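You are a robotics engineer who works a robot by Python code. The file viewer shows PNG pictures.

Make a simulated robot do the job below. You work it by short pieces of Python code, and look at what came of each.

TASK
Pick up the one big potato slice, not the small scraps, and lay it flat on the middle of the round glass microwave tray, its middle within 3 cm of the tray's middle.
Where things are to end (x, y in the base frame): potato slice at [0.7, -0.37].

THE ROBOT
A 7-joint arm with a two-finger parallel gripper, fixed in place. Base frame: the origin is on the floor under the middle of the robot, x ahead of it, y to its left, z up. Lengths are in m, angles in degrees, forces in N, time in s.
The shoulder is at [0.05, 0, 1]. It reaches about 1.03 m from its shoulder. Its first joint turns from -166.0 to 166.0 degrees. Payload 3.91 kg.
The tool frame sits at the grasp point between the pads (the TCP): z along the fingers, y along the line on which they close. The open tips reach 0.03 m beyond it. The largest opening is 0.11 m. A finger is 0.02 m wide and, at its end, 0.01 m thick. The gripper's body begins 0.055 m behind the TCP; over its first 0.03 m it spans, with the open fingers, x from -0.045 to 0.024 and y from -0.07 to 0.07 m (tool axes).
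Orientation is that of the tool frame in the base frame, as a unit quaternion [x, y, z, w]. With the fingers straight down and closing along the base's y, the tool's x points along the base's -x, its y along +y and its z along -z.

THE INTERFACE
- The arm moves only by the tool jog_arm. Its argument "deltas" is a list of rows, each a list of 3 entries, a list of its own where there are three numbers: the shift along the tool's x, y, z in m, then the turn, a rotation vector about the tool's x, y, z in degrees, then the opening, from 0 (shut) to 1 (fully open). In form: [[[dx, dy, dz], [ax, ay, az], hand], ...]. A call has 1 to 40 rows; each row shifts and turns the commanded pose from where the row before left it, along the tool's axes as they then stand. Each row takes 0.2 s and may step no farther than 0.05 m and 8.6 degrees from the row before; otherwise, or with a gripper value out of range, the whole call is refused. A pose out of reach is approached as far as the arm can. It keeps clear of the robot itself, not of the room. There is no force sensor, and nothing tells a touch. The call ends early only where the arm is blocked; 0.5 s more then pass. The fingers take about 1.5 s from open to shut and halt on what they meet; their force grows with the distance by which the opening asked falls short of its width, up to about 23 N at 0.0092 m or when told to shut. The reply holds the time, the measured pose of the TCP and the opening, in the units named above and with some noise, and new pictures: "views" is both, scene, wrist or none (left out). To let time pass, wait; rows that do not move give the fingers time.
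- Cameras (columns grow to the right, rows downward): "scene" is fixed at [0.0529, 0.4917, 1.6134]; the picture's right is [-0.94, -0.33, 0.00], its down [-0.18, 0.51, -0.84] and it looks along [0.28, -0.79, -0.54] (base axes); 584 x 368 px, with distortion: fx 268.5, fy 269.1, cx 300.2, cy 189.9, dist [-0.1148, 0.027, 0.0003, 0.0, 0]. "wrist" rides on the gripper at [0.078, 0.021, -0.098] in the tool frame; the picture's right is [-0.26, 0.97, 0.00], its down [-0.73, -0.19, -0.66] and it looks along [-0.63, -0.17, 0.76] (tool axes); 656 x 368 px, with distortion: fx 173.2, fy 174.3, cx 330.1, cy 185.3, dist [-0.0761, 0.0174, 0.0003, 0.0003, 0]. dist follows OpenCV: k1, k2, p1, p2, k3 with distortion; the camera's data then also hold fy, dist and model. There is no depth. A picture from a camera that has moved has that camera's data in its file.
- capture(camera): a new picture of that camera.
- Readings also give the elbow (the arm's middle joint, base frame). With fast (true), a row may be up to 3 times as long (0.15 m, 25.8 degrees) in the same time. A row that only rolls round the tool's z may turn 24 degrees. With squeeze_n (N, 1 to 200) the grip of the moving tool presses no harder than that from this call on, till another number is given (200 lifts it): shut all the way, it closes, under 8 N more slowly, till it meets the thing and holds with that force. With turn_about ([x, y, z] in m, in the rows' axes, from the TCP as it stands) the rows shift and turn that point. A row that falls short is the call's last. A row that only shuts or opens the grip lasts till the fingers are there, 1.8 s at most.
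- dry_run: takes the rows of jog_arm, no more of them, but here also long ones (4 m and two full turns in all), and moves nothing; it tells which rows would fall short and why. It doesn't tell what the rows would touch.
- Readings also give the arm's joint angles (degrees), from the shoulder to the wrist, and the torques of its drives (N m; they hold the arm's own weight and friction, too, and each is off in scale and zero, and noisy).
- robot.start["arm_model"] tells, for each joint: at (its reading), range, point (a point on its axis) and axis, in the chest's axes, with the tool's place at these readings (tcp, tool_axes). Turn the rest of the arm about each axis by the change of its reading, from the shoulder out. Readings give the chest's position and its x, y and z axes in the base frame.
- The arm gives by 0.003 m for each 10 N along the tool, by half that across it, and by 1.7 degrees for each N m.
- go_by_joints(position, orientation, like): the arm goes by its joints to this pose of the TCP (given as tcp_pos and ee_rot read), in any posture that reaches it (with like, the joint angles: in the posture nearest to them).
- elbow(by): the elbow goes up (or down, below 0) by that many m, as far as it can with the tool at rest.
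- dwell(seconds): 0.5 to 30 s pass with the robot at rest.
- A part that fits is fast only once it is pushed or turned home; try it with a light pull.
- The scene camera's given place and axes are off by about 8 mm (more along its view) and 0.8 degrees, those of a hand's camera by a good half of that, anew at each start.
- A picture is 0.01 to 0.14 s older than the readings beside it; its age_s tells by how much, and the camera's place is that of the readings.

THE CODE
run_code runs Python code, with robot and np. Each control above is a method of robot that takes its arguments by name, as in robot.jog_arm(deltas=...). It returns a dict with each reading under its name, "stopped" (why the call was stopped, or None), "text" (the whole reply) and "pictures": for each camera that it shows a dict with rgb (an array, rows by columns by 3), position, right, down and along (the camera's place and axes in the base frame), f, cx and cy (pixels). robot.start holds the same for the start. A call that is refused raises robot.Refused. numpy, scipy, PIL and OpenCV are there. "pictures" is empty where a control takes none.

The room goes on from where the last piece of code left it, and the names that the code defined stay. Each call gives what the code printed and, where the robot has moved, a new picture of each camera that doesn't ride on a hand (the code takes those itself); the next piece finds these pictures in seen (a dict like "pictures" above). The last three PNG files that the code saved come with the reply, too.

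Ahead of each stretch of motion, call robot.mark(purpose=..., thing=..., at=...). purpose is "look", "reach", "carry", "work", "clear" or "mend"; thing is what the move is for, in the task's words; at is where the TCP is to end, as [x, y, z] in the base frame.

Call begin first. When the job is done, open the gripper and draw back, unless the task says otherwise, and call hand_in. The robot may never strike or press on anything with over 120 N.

Request:
begin()

```text
The code runs in /workdir/runs/start0.
t: 0.0
tcp_pos: [0.2956, -0.4445, 1.1871]
ee_rot: [0.0, 1.0, 0.001, 0.0]
finger_gap: 0.1099
joint angles: [60.7, 9.1, -0.4, 88.6, 0.1, 82.3, -61.1]
joint torques: [-1.67, -15.45, -0.35, -10.56, -0.11, -0.22, -0.11]
elbow: [0.1017, -0.0918, 1.4061]
chest position: [-0.0012, 0.0001, 0.9994]
chest axes: [[1.0, 0.0, 0.0], [0.0, 1.0, 0.0], [0.0, 0.0, 1.0]]
at 0 s; pictures: scene
```

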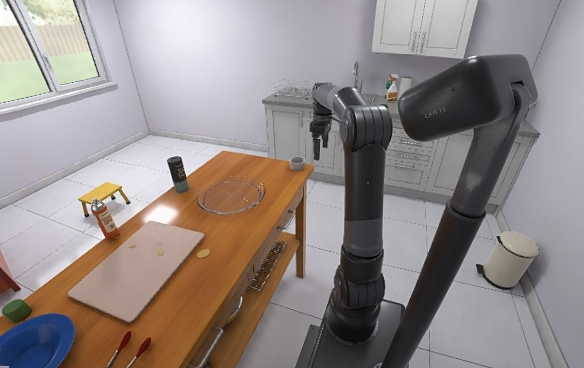

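```python
import cv2, json
from PIL import Image
s=robot.start
for k,v in s.items():
    if k!='pictures': print(k,v)
for c,p in s['pictures'].items():
    print(c,{k:v for k,v in p.items() if k!='rgb'})
p=s['pictures']['scene']
im=Image.fromarray(p['rgb']); im.save('scene0.png')
im.crop((50,130,330,340)).resize((1400,1050),Image.LANCZOS).save('scene0_zoom.png')
w=robot.capture(camera='wrist')
print(w['text'])
pw=w['pictures']['wrist']
print({k:v for k,v in pw.items() if k!='rgb'})
Image.fromarray(pw['rgb']).resize((1312,736),Image.LANCZOS).save('w0.png')
```

```text
stopped None
text t: 0.0
tcp_pos: [0.2956, -0.4445, 1.1871]
ee_rot: [0.0, 1.0, 0.001, 0.0]
finger_gap: 0.1099
joint angles: [60.7, 9.1, -0.4, 88.6, 0.1, 82.3, -61.1]
joint torques: [-1.67, -15.45, -0.35, -10.56, -0.11, -0.22, -0.11]
elbow: [0.1017, -0.0918, 1.4061]
chest position: [-0.0012, 0.0001, 0.9994]
chest axes: [[1.0, 0.0, 0.0], [0.0, 1.0, 0.0], [0.0, 0.0, 1.0]]
t 0.0
tcp_pos [0.2956, -0.4445, 1.1871]
ee_rot [0.0, 1.0, 0.001, 0.0]
finger_gap 0.1099
joint angles [60.7, 9.1, -0.4, 88.6, 0.1, 82.3, -61.1]
joint torques [-1.67, -15.45, -0.35, -10.56, -0.11, -0.22, -0.11]
elbow [0.1017, -0.0918, 1.4061]
chest position [-0.0012, 0.0001, 0.9994]
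chest axes [[1.0, 0.0, 0.0], [0.0, 1.0, 0.0], [0.0, 0.0, 1.0]]
arm_model {'at': [60.68, 9.14, -0.44, 88.59, 0.07, 82.26, -61.13], 'range': [[-164.0, 164.0], [-84.0, 118.0], [-147.0, 147.0], [2.0, 147.0], [-164.0, 164.0], [-115.0, 115.0], [-172.0, 172.0]], 'point': [[0.05, 0.0, -0.1798], [0.05, 0.0, 0.0002], [0.0598, -0.0174, 0.1246], [0.1015, -0.0924, 0.4086], [0.1654, -0.2081, 0.4306], [0.2956, -0.4441, 0.394], [0.2956, -0.4441, 0.324]], 'axis': [[0.0, 0.0, -1.0], [0.8719, 0.4897, 0.0], [0.0778, -0.1385, 0.9873], [0.8756, 0.4831, -0.0012], [0.4785, -0.8677, -0.1346], [0.8756, 0.4829, -0.0001], [0.0, -0.0001, -1.0]], 'slides': [False, False, False, False, False, False, False], 'tcp': [0.2956, -0.4441, 0.189], 'tool_axes': [[-1.0, -0.0001, 0.0], [-0.0001, 1.0, -0.0001], [0.0, -0.0001, -1.0]]}
scene {'position': array([0.0529, 0.4917, 1.6134]), 'right': array([-0.9429, -0.3331,  0.    ]), 'down': array([-0.1793,  0.5076, -0.8427]), 'along': array([ 0.2807, -0.7946, -0.5383]), 'f': 268.5, 'cx': 300.2, 'cy': 189.9, 'fy': 269.1, 'dist': array([-0.1148,  0.027 ,  0.0003,  0.    ,  0.    ]), 'model': 'radial', 'age_s': 0.039}
wrist {'position': array([ 0.2177, -0.4224,  1.2867]), 'right': array([2.584e-01, 9.660e-01, 8.000e-04]), 'down': array([ 0.7292, -0.1957,  0.6557]), 'along': array([ 0.6336, -0.1688, -0.755 ]), 'f': 173.2, 'cx': 330.1, 'cy': 185.3, 'fy': 174.3, 'dist': array([-0.0761,  0.0174,  0.0003,  0.0003,  0.    ]), 'model': 'radial', 'age_s': 0.045}
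taken
{'position': array([ 0.2177, -0.4224,  1.2867]), 'right': array([2.584e-01, 9.660e-01, 8.000e-04]), 'down': array([ 0.7292, -0.1957,  0.6557]), 'along': array([ 0.6336, -0.1688, -0.755 ]), 'f': 173.2, 'cx': 330.1, 'cy': 185.3, 'fy': 174.3, 'dist': array([-0.0761,  0.0174,  0.0003,  0.0003,  0.    ]), 'model': 'radial', 'age_s': 0.045}
at 0 s; pictures: scene0.png, scene0_zoom.png, w0.png
```

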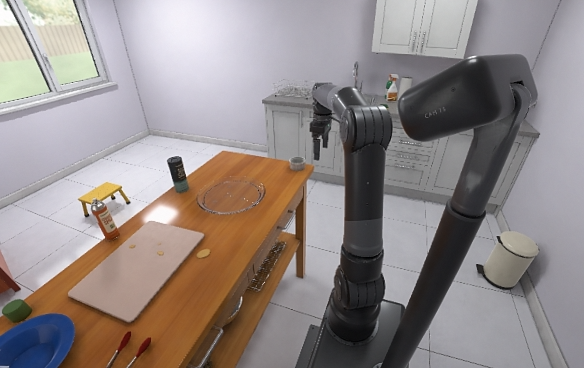

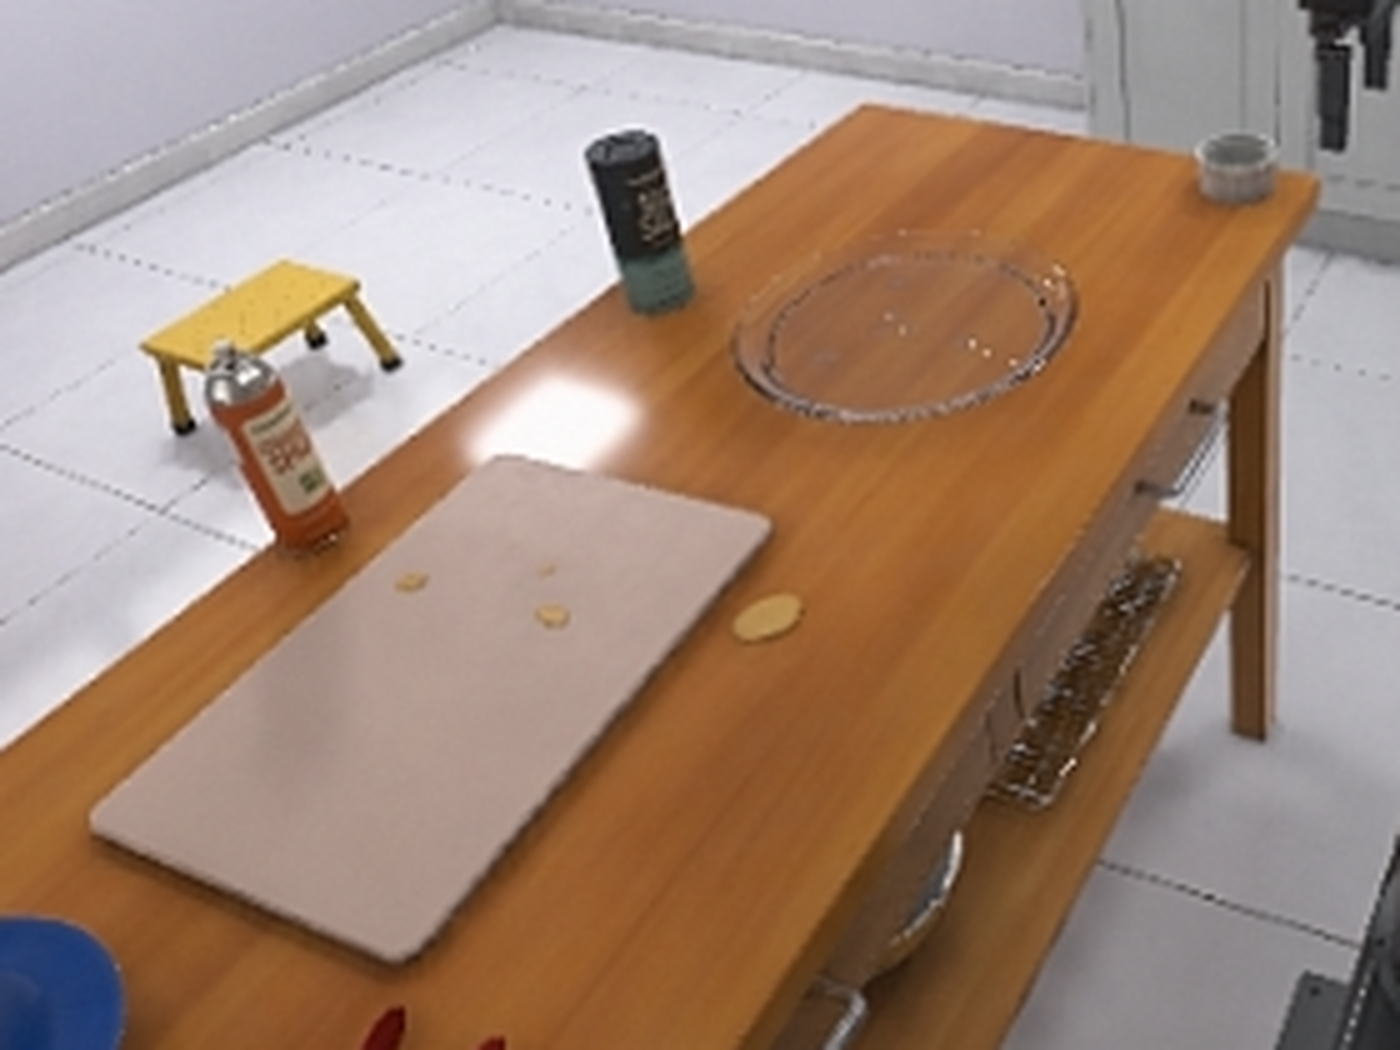

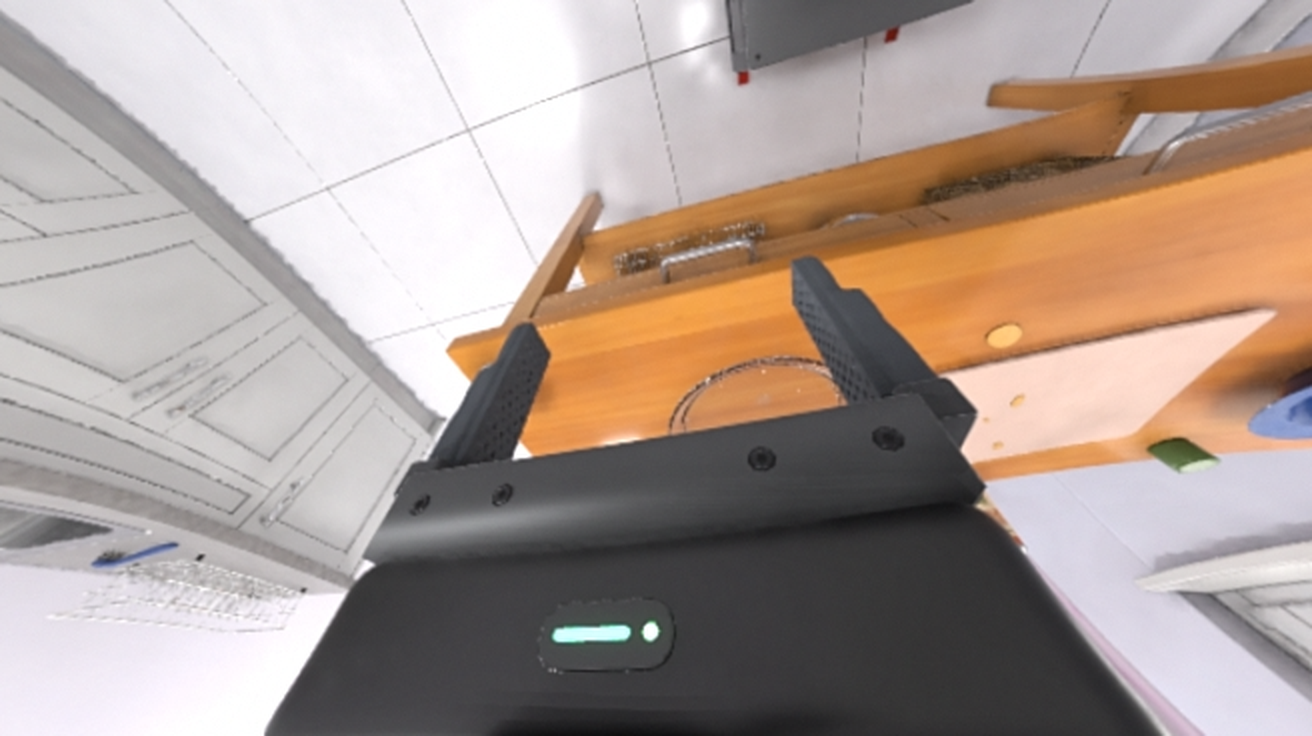

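```python
from scipy.spatial.transform import Rotation as Rot
def K(p): return np.array([[p['f'],0,p['cx']],[0,p['fy'],p['cy']],[0,0,1.]])
def Rc(p): return np.array([p['right'],p['down'],p['along']]).T
def ray(p,u,v):
    x=cv2.undistortPointsIter(np.array([[[u,v]]],float),K(p),np.array(p['dist']),None,None,(3,100,1e-9))[0,0]
    d=Rc(p)@np.array([x[0],x[1],1.]); return np.array(p['position']),d/np.linalg.norm(d)
def onz(p,u,v,z):
    o,d=ray(p,u,v); return o+d*(z-o[2])/d[2]
def proj(p,X):
    X=np.atleast_2d(X).astype(float); Xc=(X-p['position'])@Rc(p)
    return cv2.projectPoints(Xc,np.zeros(3),np.zeros(3),K(p),np.array(p['dist']))[0][:,0]
def tri(obs):
    A=np.zeros((3,3));b=np.zeros(3);rs=[]
    for p,u,v in obs:
        o,d=ray(p,u,v);M=np.eye(3)-np.outer(d,d);A+=M;b+=M@o;rs.append((o,M))
    X=np.linalg.solve(A,b);return X,[np.linalg.norm(M@(X-o)) for o,M in rs]
ps=p; w0=pw
def zoom(p,box,k,name):
    im=Image.fromarray(p['rgb']).crop(box); im.resize((im.width*k,im.height*k),Image.BICUBIC).save(name)
print('slice',tri([(ps,203.1,252.9),(w0,501.5,167.2)]))
print('scrap',tri([(ps,159.8,252.6),(w0,508.5,199.8)]))
print('scrap2',tri([(ps,131.7,245.7),(w0,498.3,222.2)]))
print('table corner',tri([(ps,313.5,165),(w0,223,174)]))
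print('board corner',tri([(ps,130,322),(w0,638,155)]))
for z in (0.74,0.76,0.78,0.8,0.82,0.85,0.9):
    print(z,onz(ps,203.1,252.9,z),onz(w0,501.5,167.2,z),onz(ps,231,195,z))
zoom(ps,(180,235,230,270),20,'a.png'); zoom(w0,(470,145,540,195),16,'b.png'); zoom(ps,(185,165,280,225),12,'c.png')
```

```text
slice (array([ 0.59895986, -0.02485693,  0.91380463]), [np.float64(0.006503569826567052), np.float64(0.006503569826566956)])
scrap (array([0.73970946, 0.03993692, 0.92466038]), [np.float64(0.006158291283934908), np.float64(0.006158291283934949)])
scrap2 (array([0.86676993, 0.0534345 , 0.92484128]), [np.float64(0.006564226290909742), np.float64(0.00656422629090971)])
table corner (array([ 0.4117697 , -0.76402906,  0.93615424]), [np.float64(0.008635944074136386), np.float64(0.008635944074136526)])
board corner (array([0.63299744, 0.28143823, 0.92102996]), [np.float64(0.0028533021880596155), np.float64(0.0028533021880597685)])
0.74 [ 0.74492882 -0.15785074  0.74      ] [0.76326984 0.15463911 0.74      ] [ 0.87555081 -0.60861145  0.74      ]
0.76 [ 0.72908204 -0.14297666  0.76      ] [0.74331118 0.13352921 0.76      ] [ 0.85671292 -0.5834154   0.76      ]
0.78 [ 0.71323526 -0.12810259  0.78      ] [0.72335253 0.11241931 0.78      ] [ 0.83787502 -0.55821935  0.78      ]
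0.8 [ 0.69738848 -0.11322852  0.8       ] [0.70339387 0.09130941 0.8       ] [ 0.81903713 -0.5330233   0.8       ]
0.82 [ 0.6815417  -0.09835445  0.82      ] [0.68343522 0.07019951 0.82      ] [ 0.80019924 -0.50782726  0.82      ]
0.85 [ 0.65777154 -0.07604334  0.85      ] [0.65349723 0.03853466 0.85      ] [ 0.7719424  -0.47003318  0.85      ]
0.9 [ 0.61815459 -0.03885816  0.9       ] [ 0.60360059 -0.01424009  0.9       ] [ 0.72484766 -0.40704306  0.9       ]
at 0 s; pictures: a.png, b.png, c.png
```

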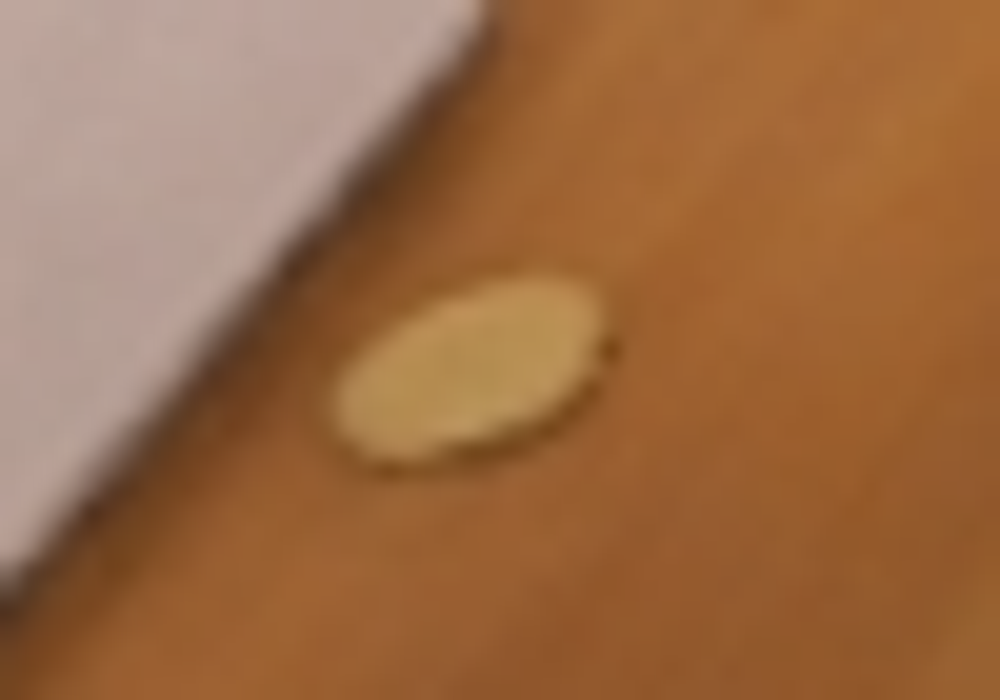

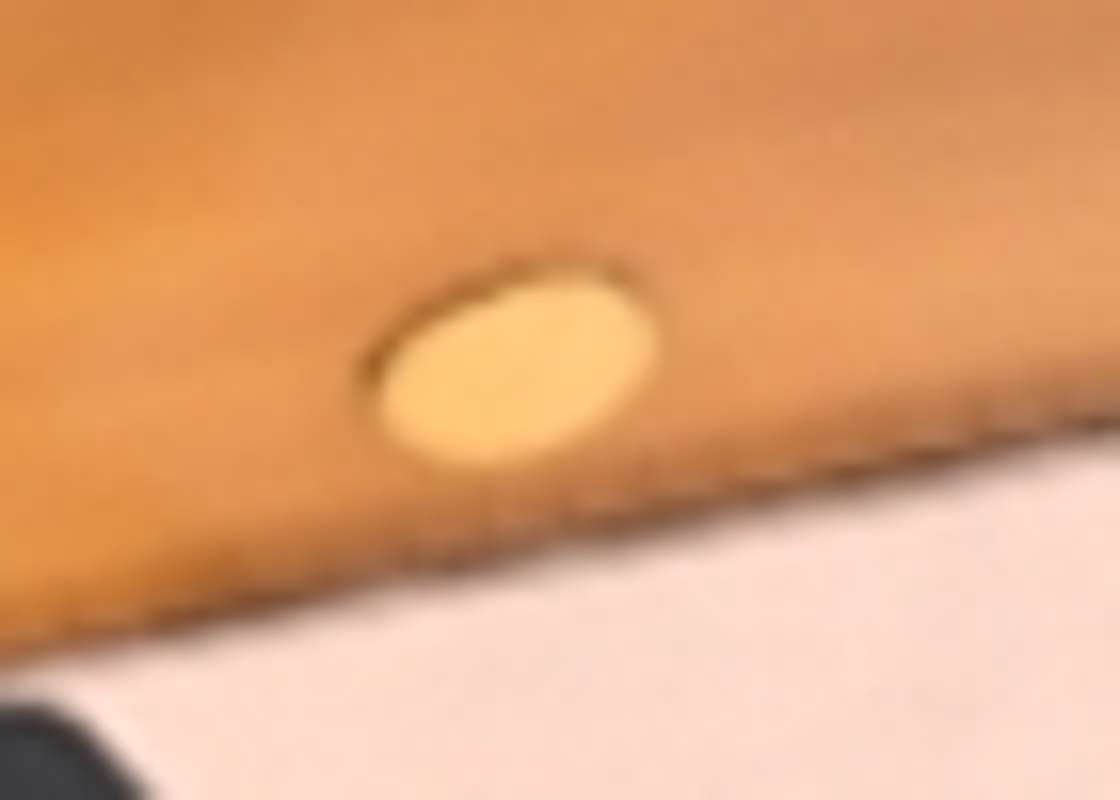

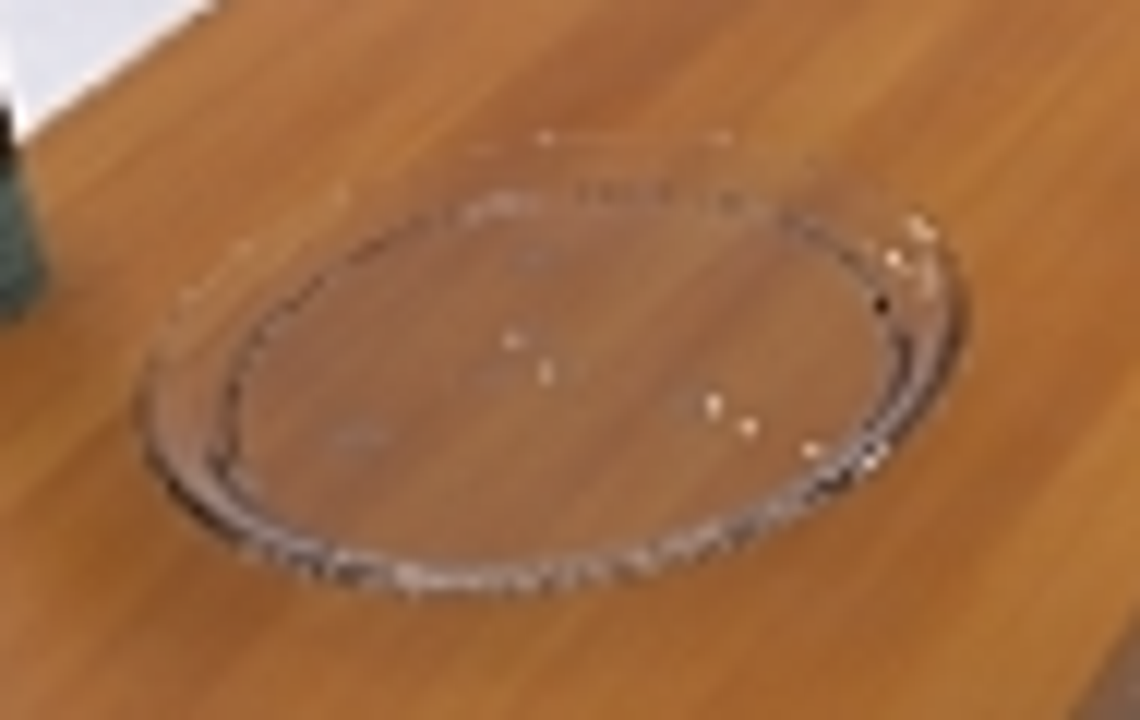

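```python
def outline(p,uv,r,k=8,feat=None,thr=None):
    u0,v0=int(uv[0]-r),int(uv[1]-r)
    im=p['rgb'][v0:v0+2*r,u0:u0+2*r].astype(np.float32)
    im=cv2.resize(im,None,fx=k,fy=k,interpolation=cv2.INTER_CUBIC)
    g=im[...,1] if feat is None else feat(im)
    c=(r*k,r*k)
    if thr is None:
        fg=g[c[1]-k:c[1]+k,c[0]-k:c[0]+k].mean(); bg=np.percentile(g,30); thr=(fg+bg)/2
    m=(g>thr).astype(np.uint8)
    n,lab=cv2.connectedComponents(m); m=(lab==lab[c[1],c[0]]).astype(np.uint8)
    cs=max(cv2.findContours(m,cv2.RETR_EXTERNAL,cv2.CHAIN_APPROX_NONE)[0],key=len)[:,0].astype(float)
    return (cs+0.5)/k-0.5+[u0,v0]
def ell(p,cs,z):
    P=np.array([onz(p,u,v,z) for u,v in cs[::3]])
    e=cv2.fitEllipse((P[:,:2]*1000).astype(np.float32)); return e,P
cs_s=outline(ps,(203,253),12); cs_w=outline(w0,(502,167),14)
print(ell(ps,cs_s,0.915)[0]); print(ell(w0,cs_w,0.915)[0])
# orthophoto
def ortho(p,z,xr,yr,res=0.001):
    xs=np.arange(xr[1],xr[0],-res); ys=np.arange(yr[1],yr[0],-res)
    X,Y=np.meshgrid(xs,ys,indexing='ij')
    P=np.stack([X.ravel(),Y.ravel(),np.full(X.size,z)],1)
    Xc=(P-p['position'])@Rc(p); x=Xc[:,0]/Xc[:,2]; y=Xc[:,1]/Xc[:,2]
    k1,k2,p1,p2,k3=p['dist']; r2=x*x+y*y; f=1+k1*r2+k2*r2*r2
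    xd=x*f+2*p1*x*y+p2*(r2+2*x*x); yd=y*f+p1*(r2+2*y*y)+2*p2*x*y
    u=(p['f']*xd+p['cx']).reshape(X.shape).astype(np.float32); v=(p['fy']*yd+p['cy']).reshape(X.shape).astype(np.float32)
    return cv2.remap(p['rgb'],u,v,cv2.INTER_CUBIC)
a=ortho(ps,0.915,(0.35,1.05),(-0.65,0.35)); b=ortho(w0,0.915,(0.35,1.05),(-0.65,0.35))
Image.fromarray(np.vstack([a,b])).save('a.png')
```

```text
((606.6593017578125, -28.684459686279297), (35.9510383605957, 49.38908386230469), 153.7521514892578)
((591.8126831054688, -27.5020694732666), (35.439781188964844, 47.66870880126953), 152.51165771484375)
at 0 s; pictures: a.png
```

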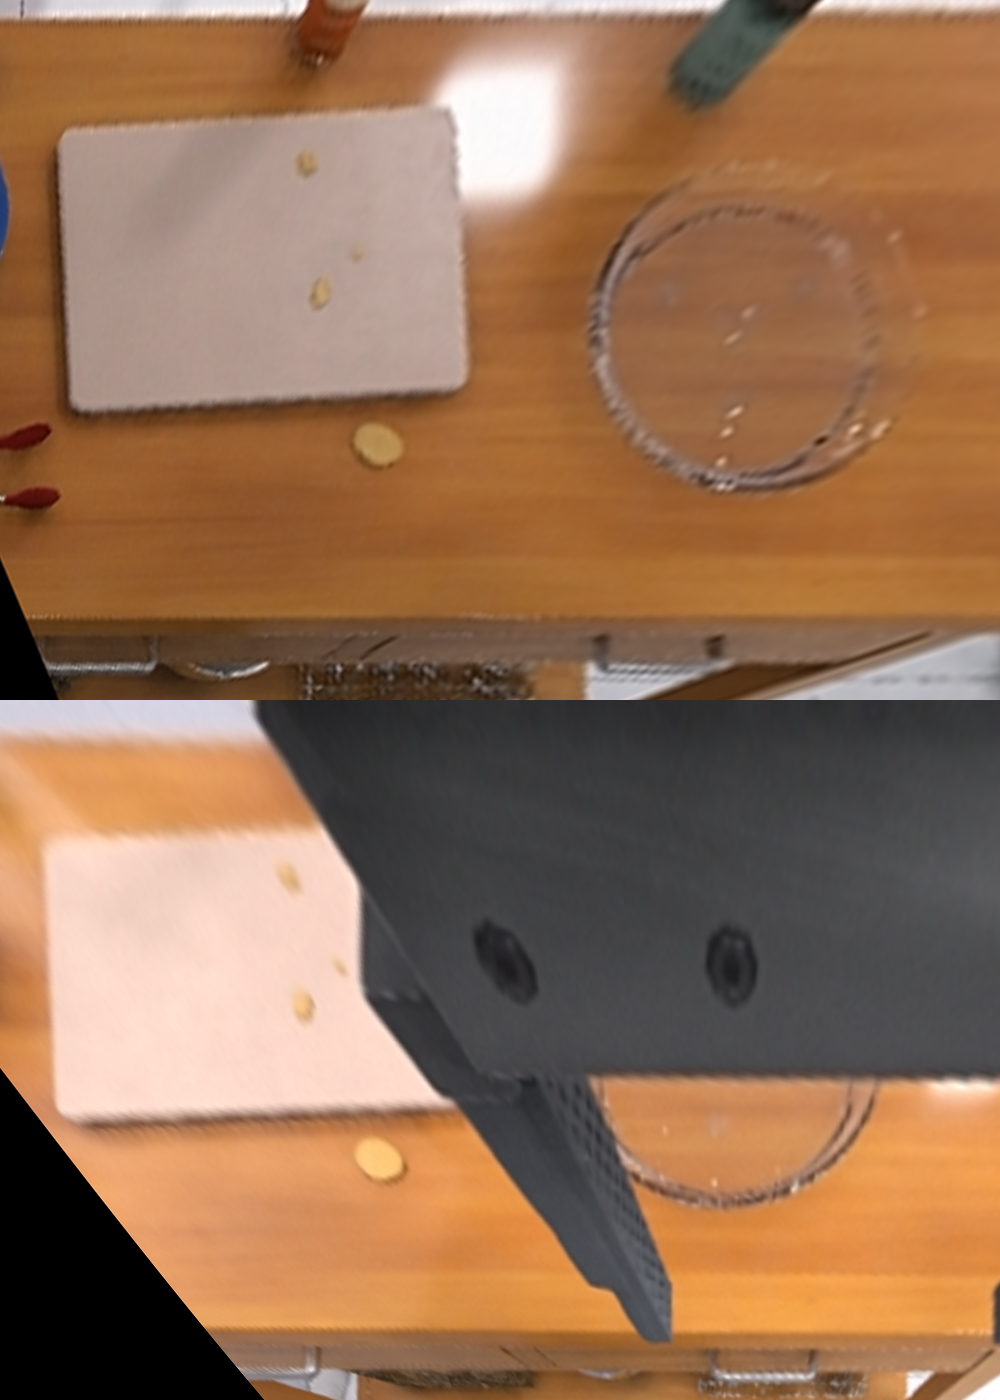

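```python
def cap(cam,n=4):
    rs=[robot.capture(camera=cam)['pictures'][cam] for _ in range(n)]
    q=dict(rs[-1]); q['rgb']=np.mean([r['rgb'].astype(np.float32) for r in rs],0).round().astype(np.uint8)
    for k in ('position','right','down','along'): q[k]=np.mean([r[k] for r in rs],0)
    return q
w0=cap('wrist',6); ps=cap('scene',6)
print({k:v for k,v in w0.items() if k!='rgb'})
def Ryaw(a):  # tool y at angle a (deg) in base, fingers down
    y=np.array([np.cos(np.radians(a)),np.sin(np.radians(a)),0]); z=np.array([0,0,-1.]); return np.array([np.cross(y,z),y,z]).T
cmdP=np.array(s['tcp_pos']); cmdR=Ryaw(90)
def toolproj(p,P,R,pts): return proj(p,np.array(pts)@R.T+P)
def draw(p,box,k,pts,name,gain=1.0):
    im=np.array(Image.fromarray(p['rgb']).crop(box).resize(((box[2]-box[0])*k,(box[3]-box[1])*k),Image.BICUBIC))
    if gain!=1: im=(255*(im/255.)**(1/gain)).astype(np.uint8)
    im=np.ascontiguousarray(im)
    for u,v in pts: cv2.circle(im,(int((u+.5-box[0])*k),int((v+.5-box[1])*k)),3,(255,0,0),-1)
    Image.fromarray(im).save(name)
g=0.055
tips=[[x,sy*y,0.03] for sy in(-1,1) for x in(-.01,.01) for y in (g,g+.01)]
uv=toolproj(w0,cmdP,cmdR,tips); print(uv)
draw(w0,(215,150,295,240),12,uv,'a.png',1.6); draw(w0,(385,115,475,205),12,uv,'b.png',1.6)
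def rows_from(poses,hands,P0=None,R0=None):
    P=cmdP.copy() if P0 is None else P0; R=cmdR.copy() if R0 is None else R0; rows=[]
    for (Pn,Rn),h in zip(poses,hands):
        rows.append([(R.T@(Pn-P)).tolist(),np.degrees(Rot.from_matrix(R.T@Rn).as_rotvec()).tolist(),float(h)]); P,R=Pn,Rn
    return rows
def ease(n,a=0.3):
    t=(np.arange(n)+.5)/n; v=np.minimum(1,np.minimum(t/a,(1-t)/a)); v=np.sin(v*np.pi/2); return np.cumsum(v)/v.sum()
def bez(ctrl,n,a=0.3):
    from scipy.special import comb
    c=np.array(ctrl,float); m=len(c)-1; t=np.linspace(0,1,500)
    B=sum(comb(m,i)*(t**i*(1-t)**(m-i))[:,None]*c[i] for i in range(m+1))
    L=np.r_[0,np.cumsum(np.linalg.norm(np.diff(B,axis=0),axis=1))]; e=ease(n,a)
    return np.stack([np.interp(e*L[-1],L,B[:,j]) for j in range(3)],1),e
goal=np.array([0.598,-0.028,1.04])
pts,e=bez([cmdP,[0.52,-0.14,1.17],goal+[0,0,0.07],goal],17)
poses=[(P,Ryaw(90+63*x)) for P,x in zip(pts,e)]
hands=[1-(1-0.5)*x for x in e]
rows=rows_from(poses,hands)
print(max(np.linalg.norm(r[0]) for r in rows),max(np.linalg.norm(r[1]) for r in rows))
print(robot.dry_run(deltas=rows)['text'])
```

```text
{'position': array([ 0.2177, -0.4224,  1.2867]), 'right': array([2.584e-01, 9.660e-01, 8.000e-04]), 'down': array([ 0.7292, -0.1957,  0.6557]), 'along': array([ 0.6336, -0.1688, -0.755 ]), 'f': 173.2, 'cx': 330.1, 'cy': 185.3, 'fy': 174.3, 'dist': array([-0.0761,  0.0174,  0.0003,  0.0003,  0.    ]), 'model': 'radial', 'age_s': 0.045}
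[[276.57228462 179.28773765]
 [267.40765106 181.37264168]
 [266.66103294 162.49643308]
 [256.94749053 164.97567855]
 [392.98543818 153.52540157]
 [404.68465409 151.00869559]
 [392.0807031  132.22159461]
 [404.80888146 129.32401834]]
0.04217050835744995 4.730262949268559
every row is in reach
at 0 s; pictures: scene, a.png, b.png
```

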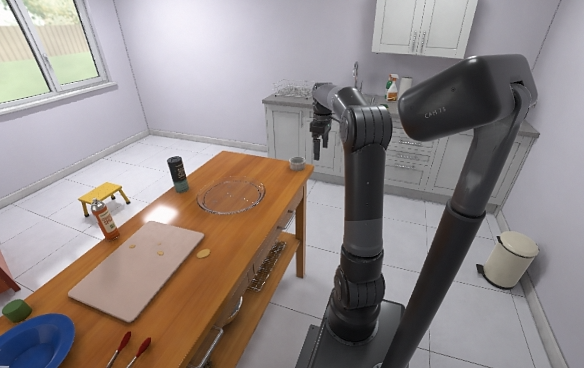

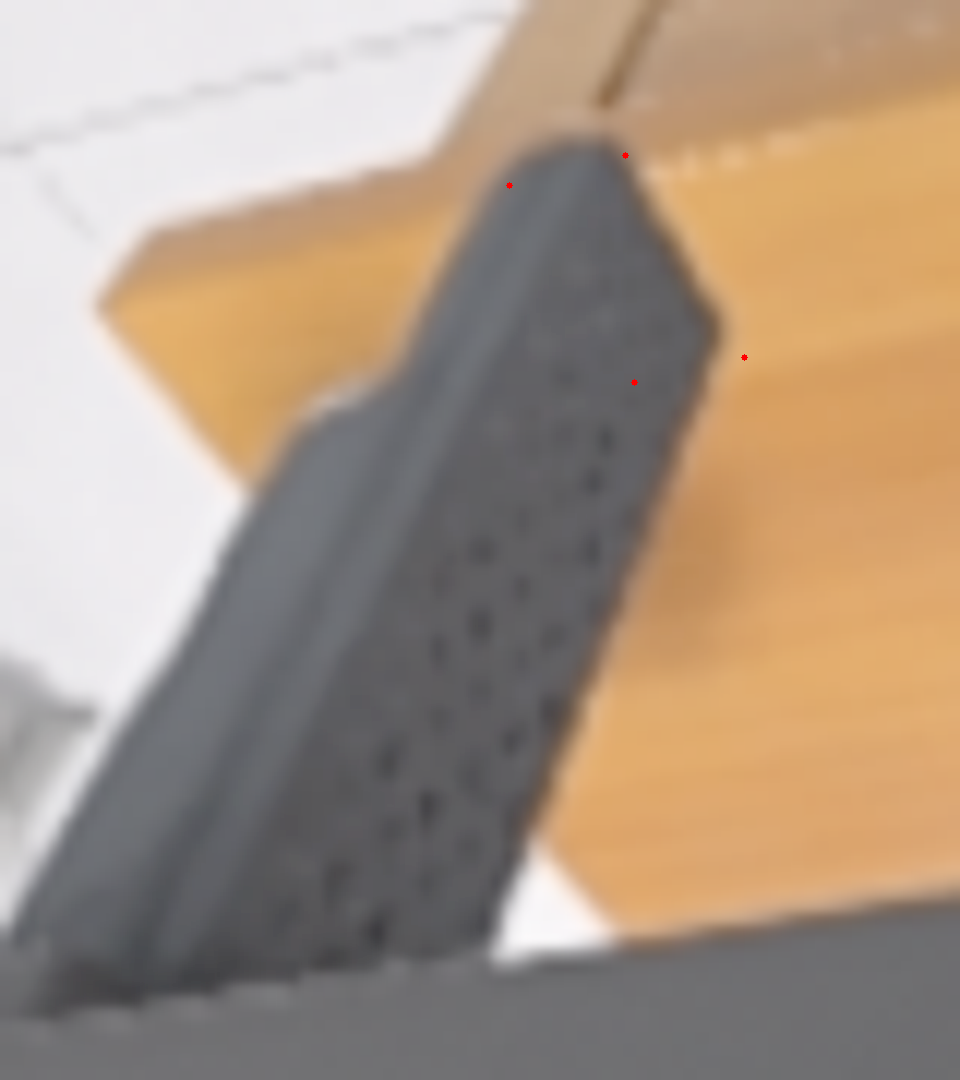

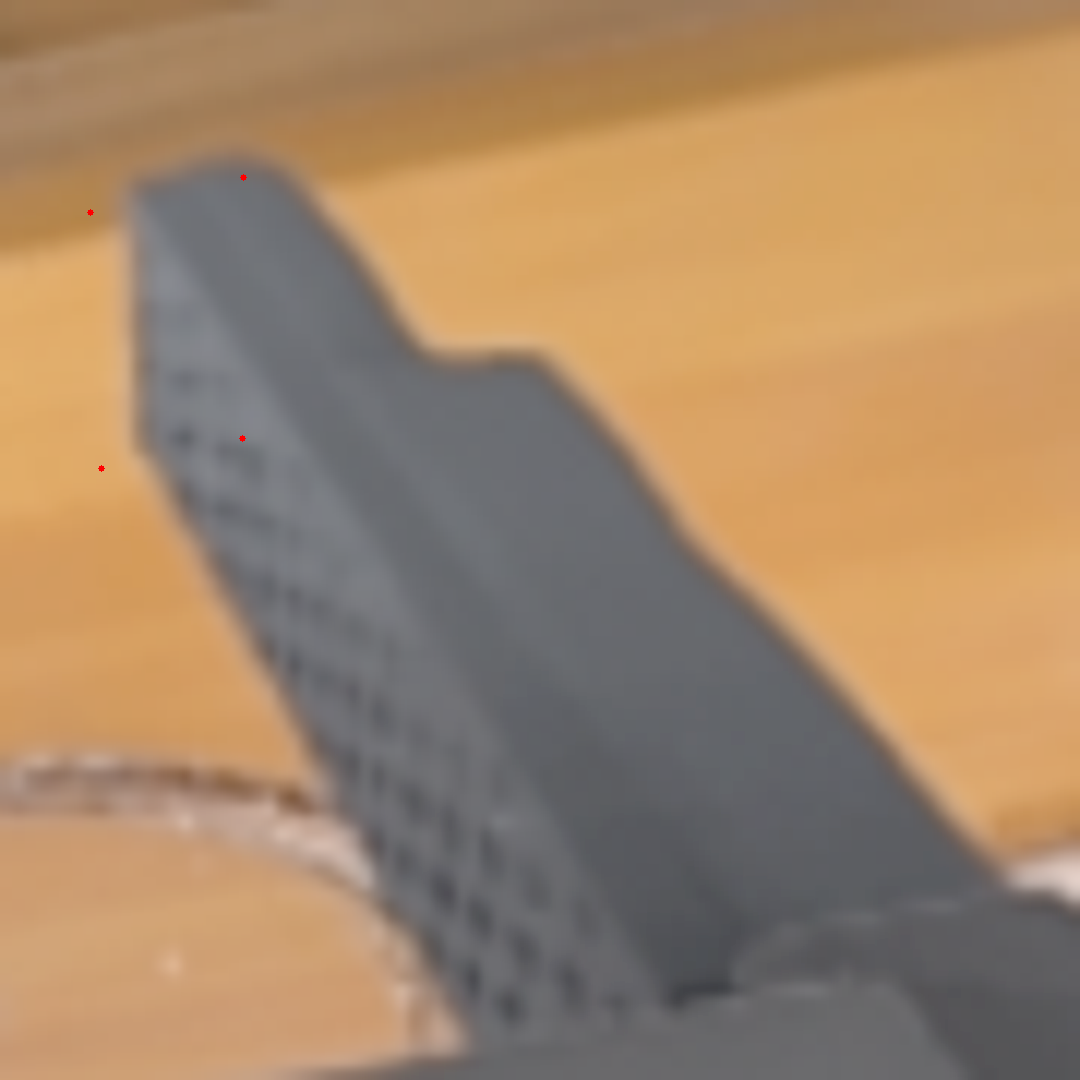

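```python
log=[]
def go(poses,hands,**kw):
    global cmdP,cmdR
    r=robot.jog_arm(deltas=rows_from(poses,hands),**kw)
    cmdP,cmdR=np.array(poses[-1][0]),poses[-1][1]
    print(r['text']); print('cmd',cmdP,'rot err',np.degrees(Rot.from_matrix(cmdR.T@Rot.from_quat(r['ee_rot']).as_matrix()).as_rotvec()))
    log.append(r); return r
robot.mark(purpose='reach',thing='big potato slice',at=goal.tolist())
hands=[1-(1-0.46)*x for x in e]
r1=go(poses,hands)
w1=cap('wrist',6)
print({k:v for k,v in w1.items() if k!='rgb'})
Image.fromarray(w1['rgb']).resize((1312,736),Image.LANCZOS).save('w1.png')
```

```text
t: 3.8
tcp_pos: [0.5954, -0.0277, 1.0408]
ee_rot: [-0.522, 0.853, -0.001, 0.001]
finger_gap: 0.0506
joint angles: [25.2, 20.1, 28.0, 97.7, -10.5, 64.6, -57.1]
joint torques: [-2.02, -18.82, 1.52, -10.32, -0.06, -0.29, 0.01]
elbow: [0.2173, -0.0609, 1.3811]
joints allow a turn about the tool's z of: [240.0, -160.0]
chest position: [-0.0011, 0.0001, 0.9994]
chest axes: [[1.0, 0.0, -0.0001], [0.0, 1.0, 0.0], [0.0001, 0.0, 1.0]]
cmd [ 0.598 -0.028  1.04 ] rot err [ 0.15757187 -0.03782966  0.07025391]
{'position': array([ 0.5424, -0.0874,  1.1387]), 'right': array([-0.7428,  0.6695, -0.0044]), 'down': array([0.5035, 0.5631, 0.6553]), 'along': array([ 0.4412,  0.4846, -0.7553]), 'f': 173.2, 'cx': 330.1, 'cy': 185.3, 'fy': 174.3, 'dist': array([-0.0761,  0.0174,  0.0003,  0.0003,  0.    ]), 'model': 'radial', 'age_s': 0.042}
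at 4 s; pictures: scene, w1.png
```

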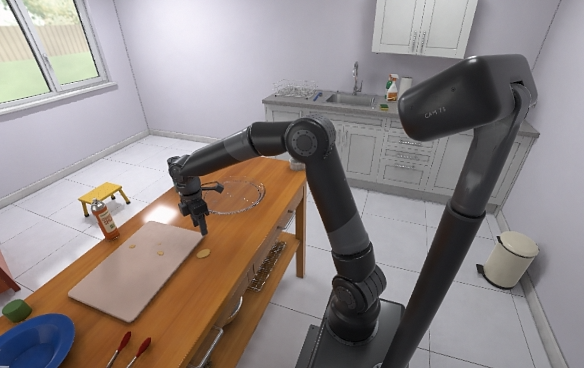

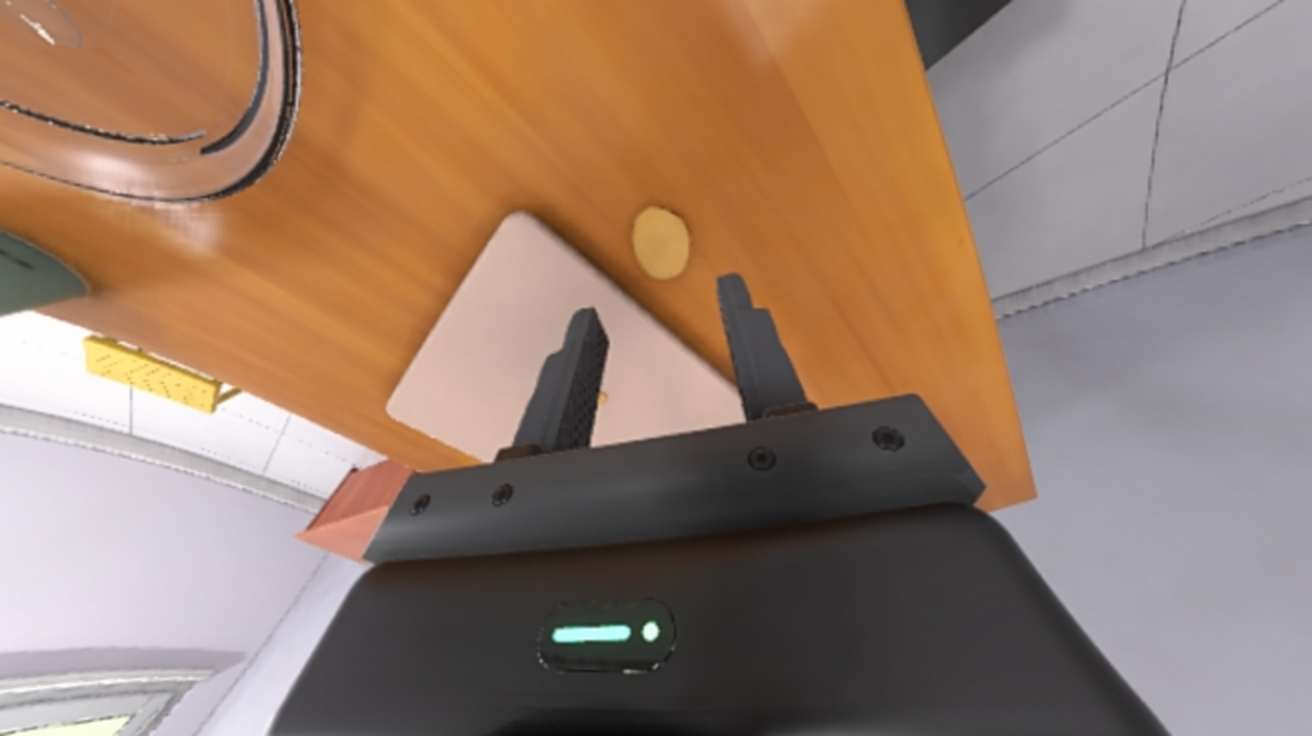

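```python
def pose(r): return np.array(r['tcp_pos']),Rot.from_quat(r['ee_rot']).as_matrix()
P1,R1=pose(r1)
g=r1['finger_gap']/2
tips=[[x,sy*y,0.03] for sy in(-1,1) for x in(-.01,.01) for y in (g,g+.01)]
uv=toolproj(w1,P1,R1,tips); print(uv)
draw(w1,(275,90,395,190),11,uv,'a.png',1.4)
cs1=outline(w1,(330,121),26)
for z in (0.905,0.91,0.915,0.92,0.925): print(z,ell(w1,cs1,z)[0],ell(w0,cs_w,z)[0])
print(R1.T@(w1['position']-P1), R1.T@Rc(w1))
P0,R0=pose(s); print(R0.T@(w0['position']-P0), R0.T@Rc(w0))
Image.fromarray(ortho(w1,0.915,(0.35,1.05),(-0.65,0.35))).save('b.png')
zoom(w1,(305,95,355,148),20,'c.png')
```

```text
[[307.59433275 173.01834431]
 [297.51826033 175.25380194]
 [299.68115976 154.74758064]
 [288.89350553 157.40564627]
 [362.2280484  161.06648376]
 [373.6549776  158.60245269]
 [358.63998538 140.6421828 ]
 [371.0451618  137.76403112]]
0.905 ((602.57763671875, -21.81998634338379), (37.164146423339844, 50.11874771118164), 153.45921325683594) ((601.8775634765625, -16.87796401977539), (36.393226623535156, 48.951168060302734), 152.5116729736328)
0.91 ((601.2901611328125, -23.223068237304688), (36.369014739990234, 49.04645919799805), 153.459228515625) ((596.8451538085938, -22.190011978149414), (35.916500091552734, 48.3099479675293), 152.5116729736328)
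0.915 ((600.0026245117188, -24.626148223876953), (35.57388687133789, 47.97417068481445), 153.45924377441406) ((591.8126831054688, -27.5020694732666), (35.439781188964844, 47.66870880126953), 152.51165771484375)
0.92 ((598.7151489257812, -26.02923011779785), (34.77876663208008, 46.90188217163086), 153.45924377441406) ((586.7802124023438, -32.81412124633789), (34.96305465698242, 47.027488708496094), 152.51165771484375)
0.925 ((597.4276733398438, -27.432310104370117), (33.983642578125, 45.82958984375), 153.45924377441406) ((581.7477416992188, -38.12617111206055), (34.486331939697266, 46.38627243041992), 152.5116424560547)
[ 0.07721436  0.01975603 -0.09800583] [[-0.25811823 -0.7309795  -0.6317939 ]
 [ 0.96611219 -0.19388462 -0.17025501]
 [ 0.00191431 -0.65428562  0.75618939]]
[ 0.0779      0.02229916 -0.0995556 ] [[-0.2584     -0.7292     -0.6336    ]
 [ 0.96599967 -0.19438821 -0.17030966]
 [ 0.001132   -0.65609009  0.75466089]]
at 4 s; pictures: a.png, b.png, c.png
```

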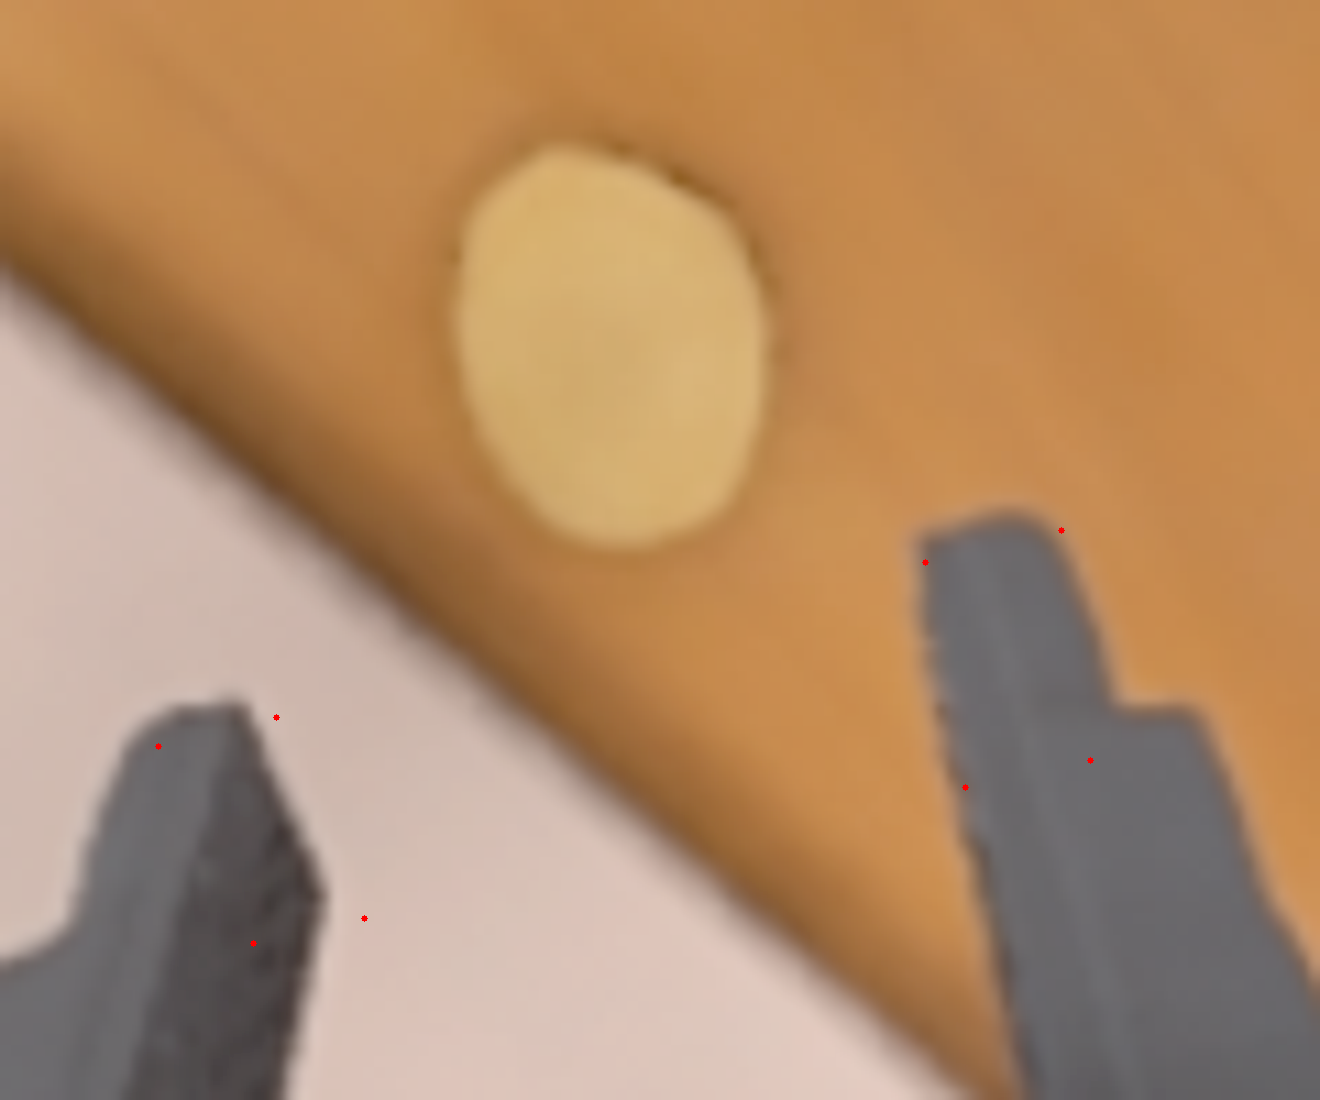

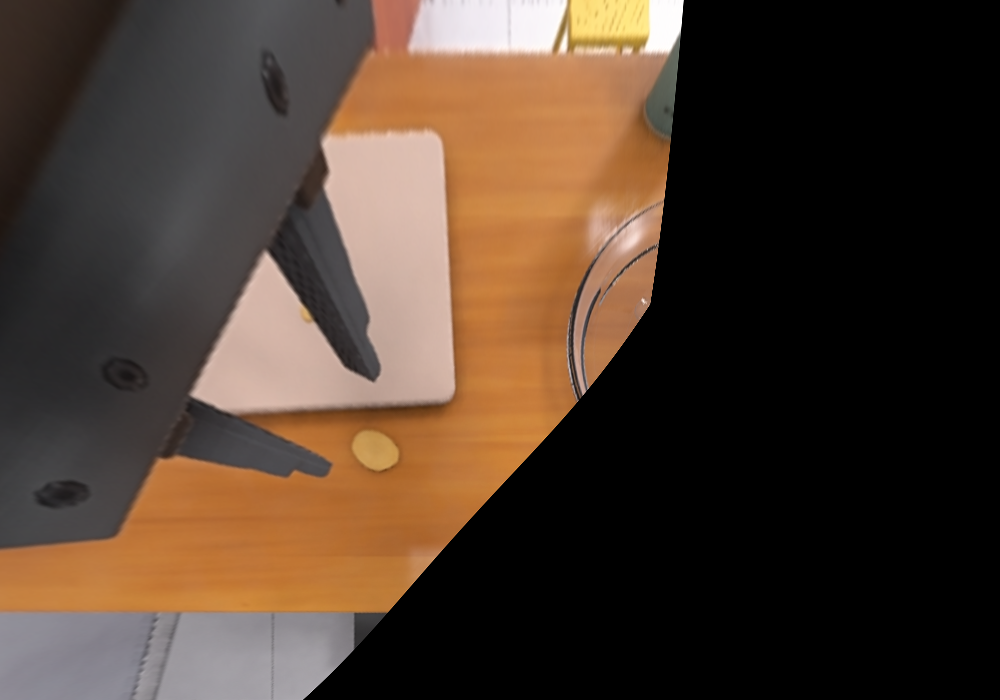

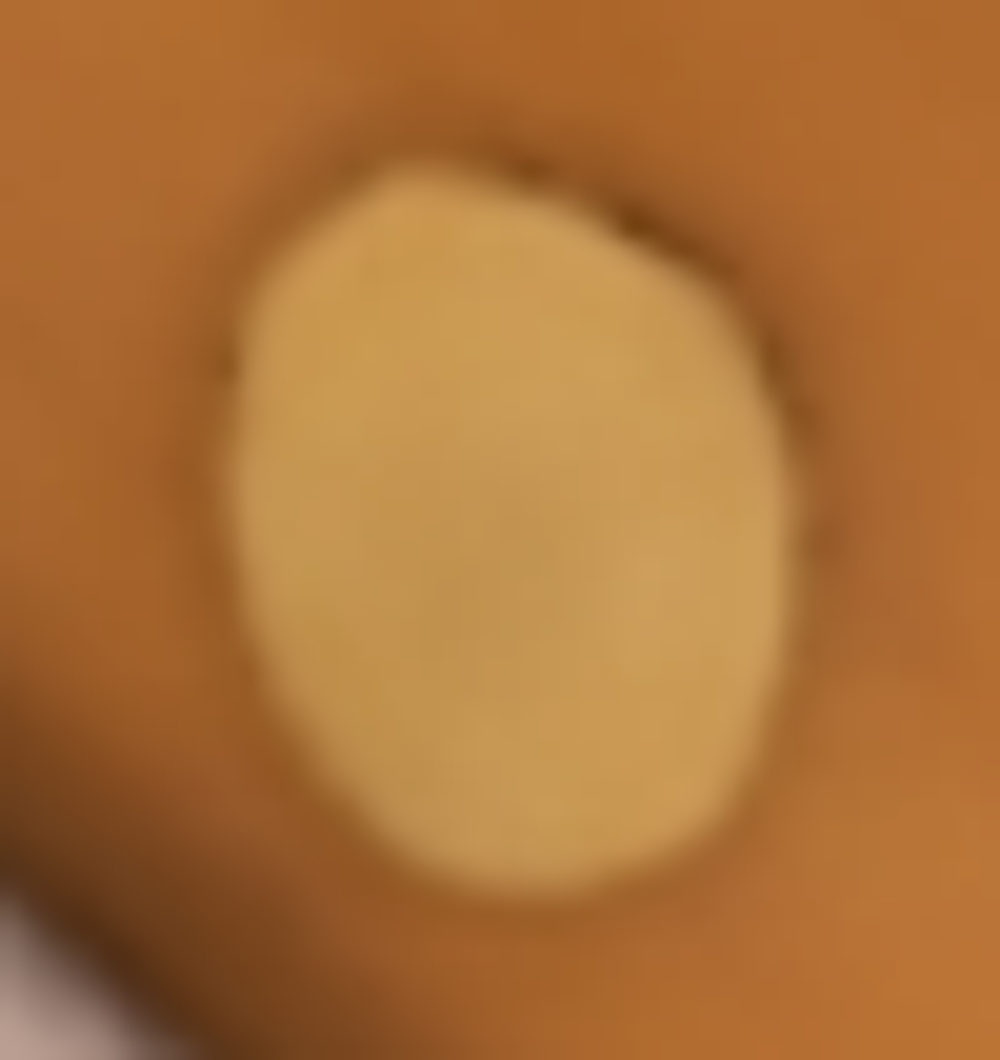

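```python
from scipy.optimize import least_squares
am=s['arm_model']
Pm=np.array(am['tcp'])+[0,0,1.0]; Rm=np.array(am['tool_axes']).T
tcN=np.array([0.078,0.0213,-0.098]); 
U,_,Vt=np.linalg.svd(Ryaw(90).T@Rc(w0)); RcN=U@Vt
print(Rm.T@(w0['position']-Pm),RcN)
def toolpose(w):
    U,_,Vt=np.linalg.svd(Rc(w)@RcN.T); R=U@Vt; return w['position']-R@tcN,R
print(toolpose(w0)[0],toolpose(w1)[0],np.degrees(Rot.from_matrix(cmdR.T@toolpose(w1)[1]).as_rotvec()))
def camfix(w,x,P=None,R=None):
    if P is None: P,R=toolpose(w)
    q=dict(w); RR=R@Rot.from_rotvec(x[3:6]).as_matrix()@RcN
    q['position']=P+R@(tcN+x[:3]); q['right'],q['down'],q['along']=RR.T; return q
tipobs=[([-.01,-.055,.03],(274.67,176.6)),([.01,-.055,.03],(264.75,160.3)),([.01,.055,.03],(395.33,130.1)),([-.01,.055,.03],(396.0,151.2)),
        ([.01,-.0253,.03],(296.3,152.9)),([-.01,-.0253,.03],(304.2,170.7)),([.01,.0253,.03],(357.9,138.4))]
def tipres(x):
    q=camfix(w0,x,np.zeros(3),np.eye(3)); return (proj(q,[t[0] for t in tipobs])-np.array([t[1] for t in tipobs])).ravel()
def prior(x): return np.r_[x[:3]/0.003,x[3:6]/np.radians(0.3)]
f=least_squares(lambda x:np.r_[tipres(x)/0.35,prior(x)],np.zeros(6)); x=f.x
print(x[:3],np.degrees(x[3:]),tipres(x).round(2))
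def cen(q,cs,z):
    e_,_=ell(q,cs,z); return np.array([e_[0][0],e_[0][1],e_[1][0],e_[1][1],e_[2]]).round(1)
for z in (0.9,0.905,0.91,0.915): print(z,cen(camfix(w1,x),cs1,z),cen(camfix(w0,x),cs_w,z))
a=ortho(camfix(w0,x),0.905,(0.35,1.05),(-0.65,0.35)); b=ortho(camfix(w1,x),0.905,(0.35,1.05),(-0.65,0.35))
Image.fromarray(np.vstack([a,b])).save('a.png')
```

```text
[ 0.07789783  0.02169802 -0.09770217] [[-2.58426345e-01 -7.29221506e-01 -6.33602256e-01]
 [ 9.66030588e-01 -1.95655886e-01 -1.68830323e-01]
 [-8.53308490e-04 -6.55709363e-01  7.55012916e-01]]
[ 0.2957 -0.4437  1.1887] [ 0.59719214 -0.02800081  1.04066303] [0.28450483 0.1059912  0.04911161]
[-0.00330251 -0.00100285  0.00256972] [ 0.20656386 -0.32930596 -0.53900845] [ 0.24  0.94 -0.09 -0.3   0.14 -0.53 -0.13  0.67  0.25 -0.67  0.52  0.36
 -0.84 -0.28]
0.9 [606.5 -17.1  37.7  50.9 153.8] [606.8 -12.2  36.8  49.3 152.4]
0.905 [605.2 -18.5  36.9  49.8 153.8] [601.7 -17.6  36.3  48.7 152.4]
0.91 [603.9 -20.   36.1  48.7 153.8] [596.7 -22.9  35.8  48.  152.4]
0.915 [602.6 -21.4  35.3  47.6 153.8] [591.7 -28.3  35.4  47.4 152.4]
at 4 s; pictures: a.png
```

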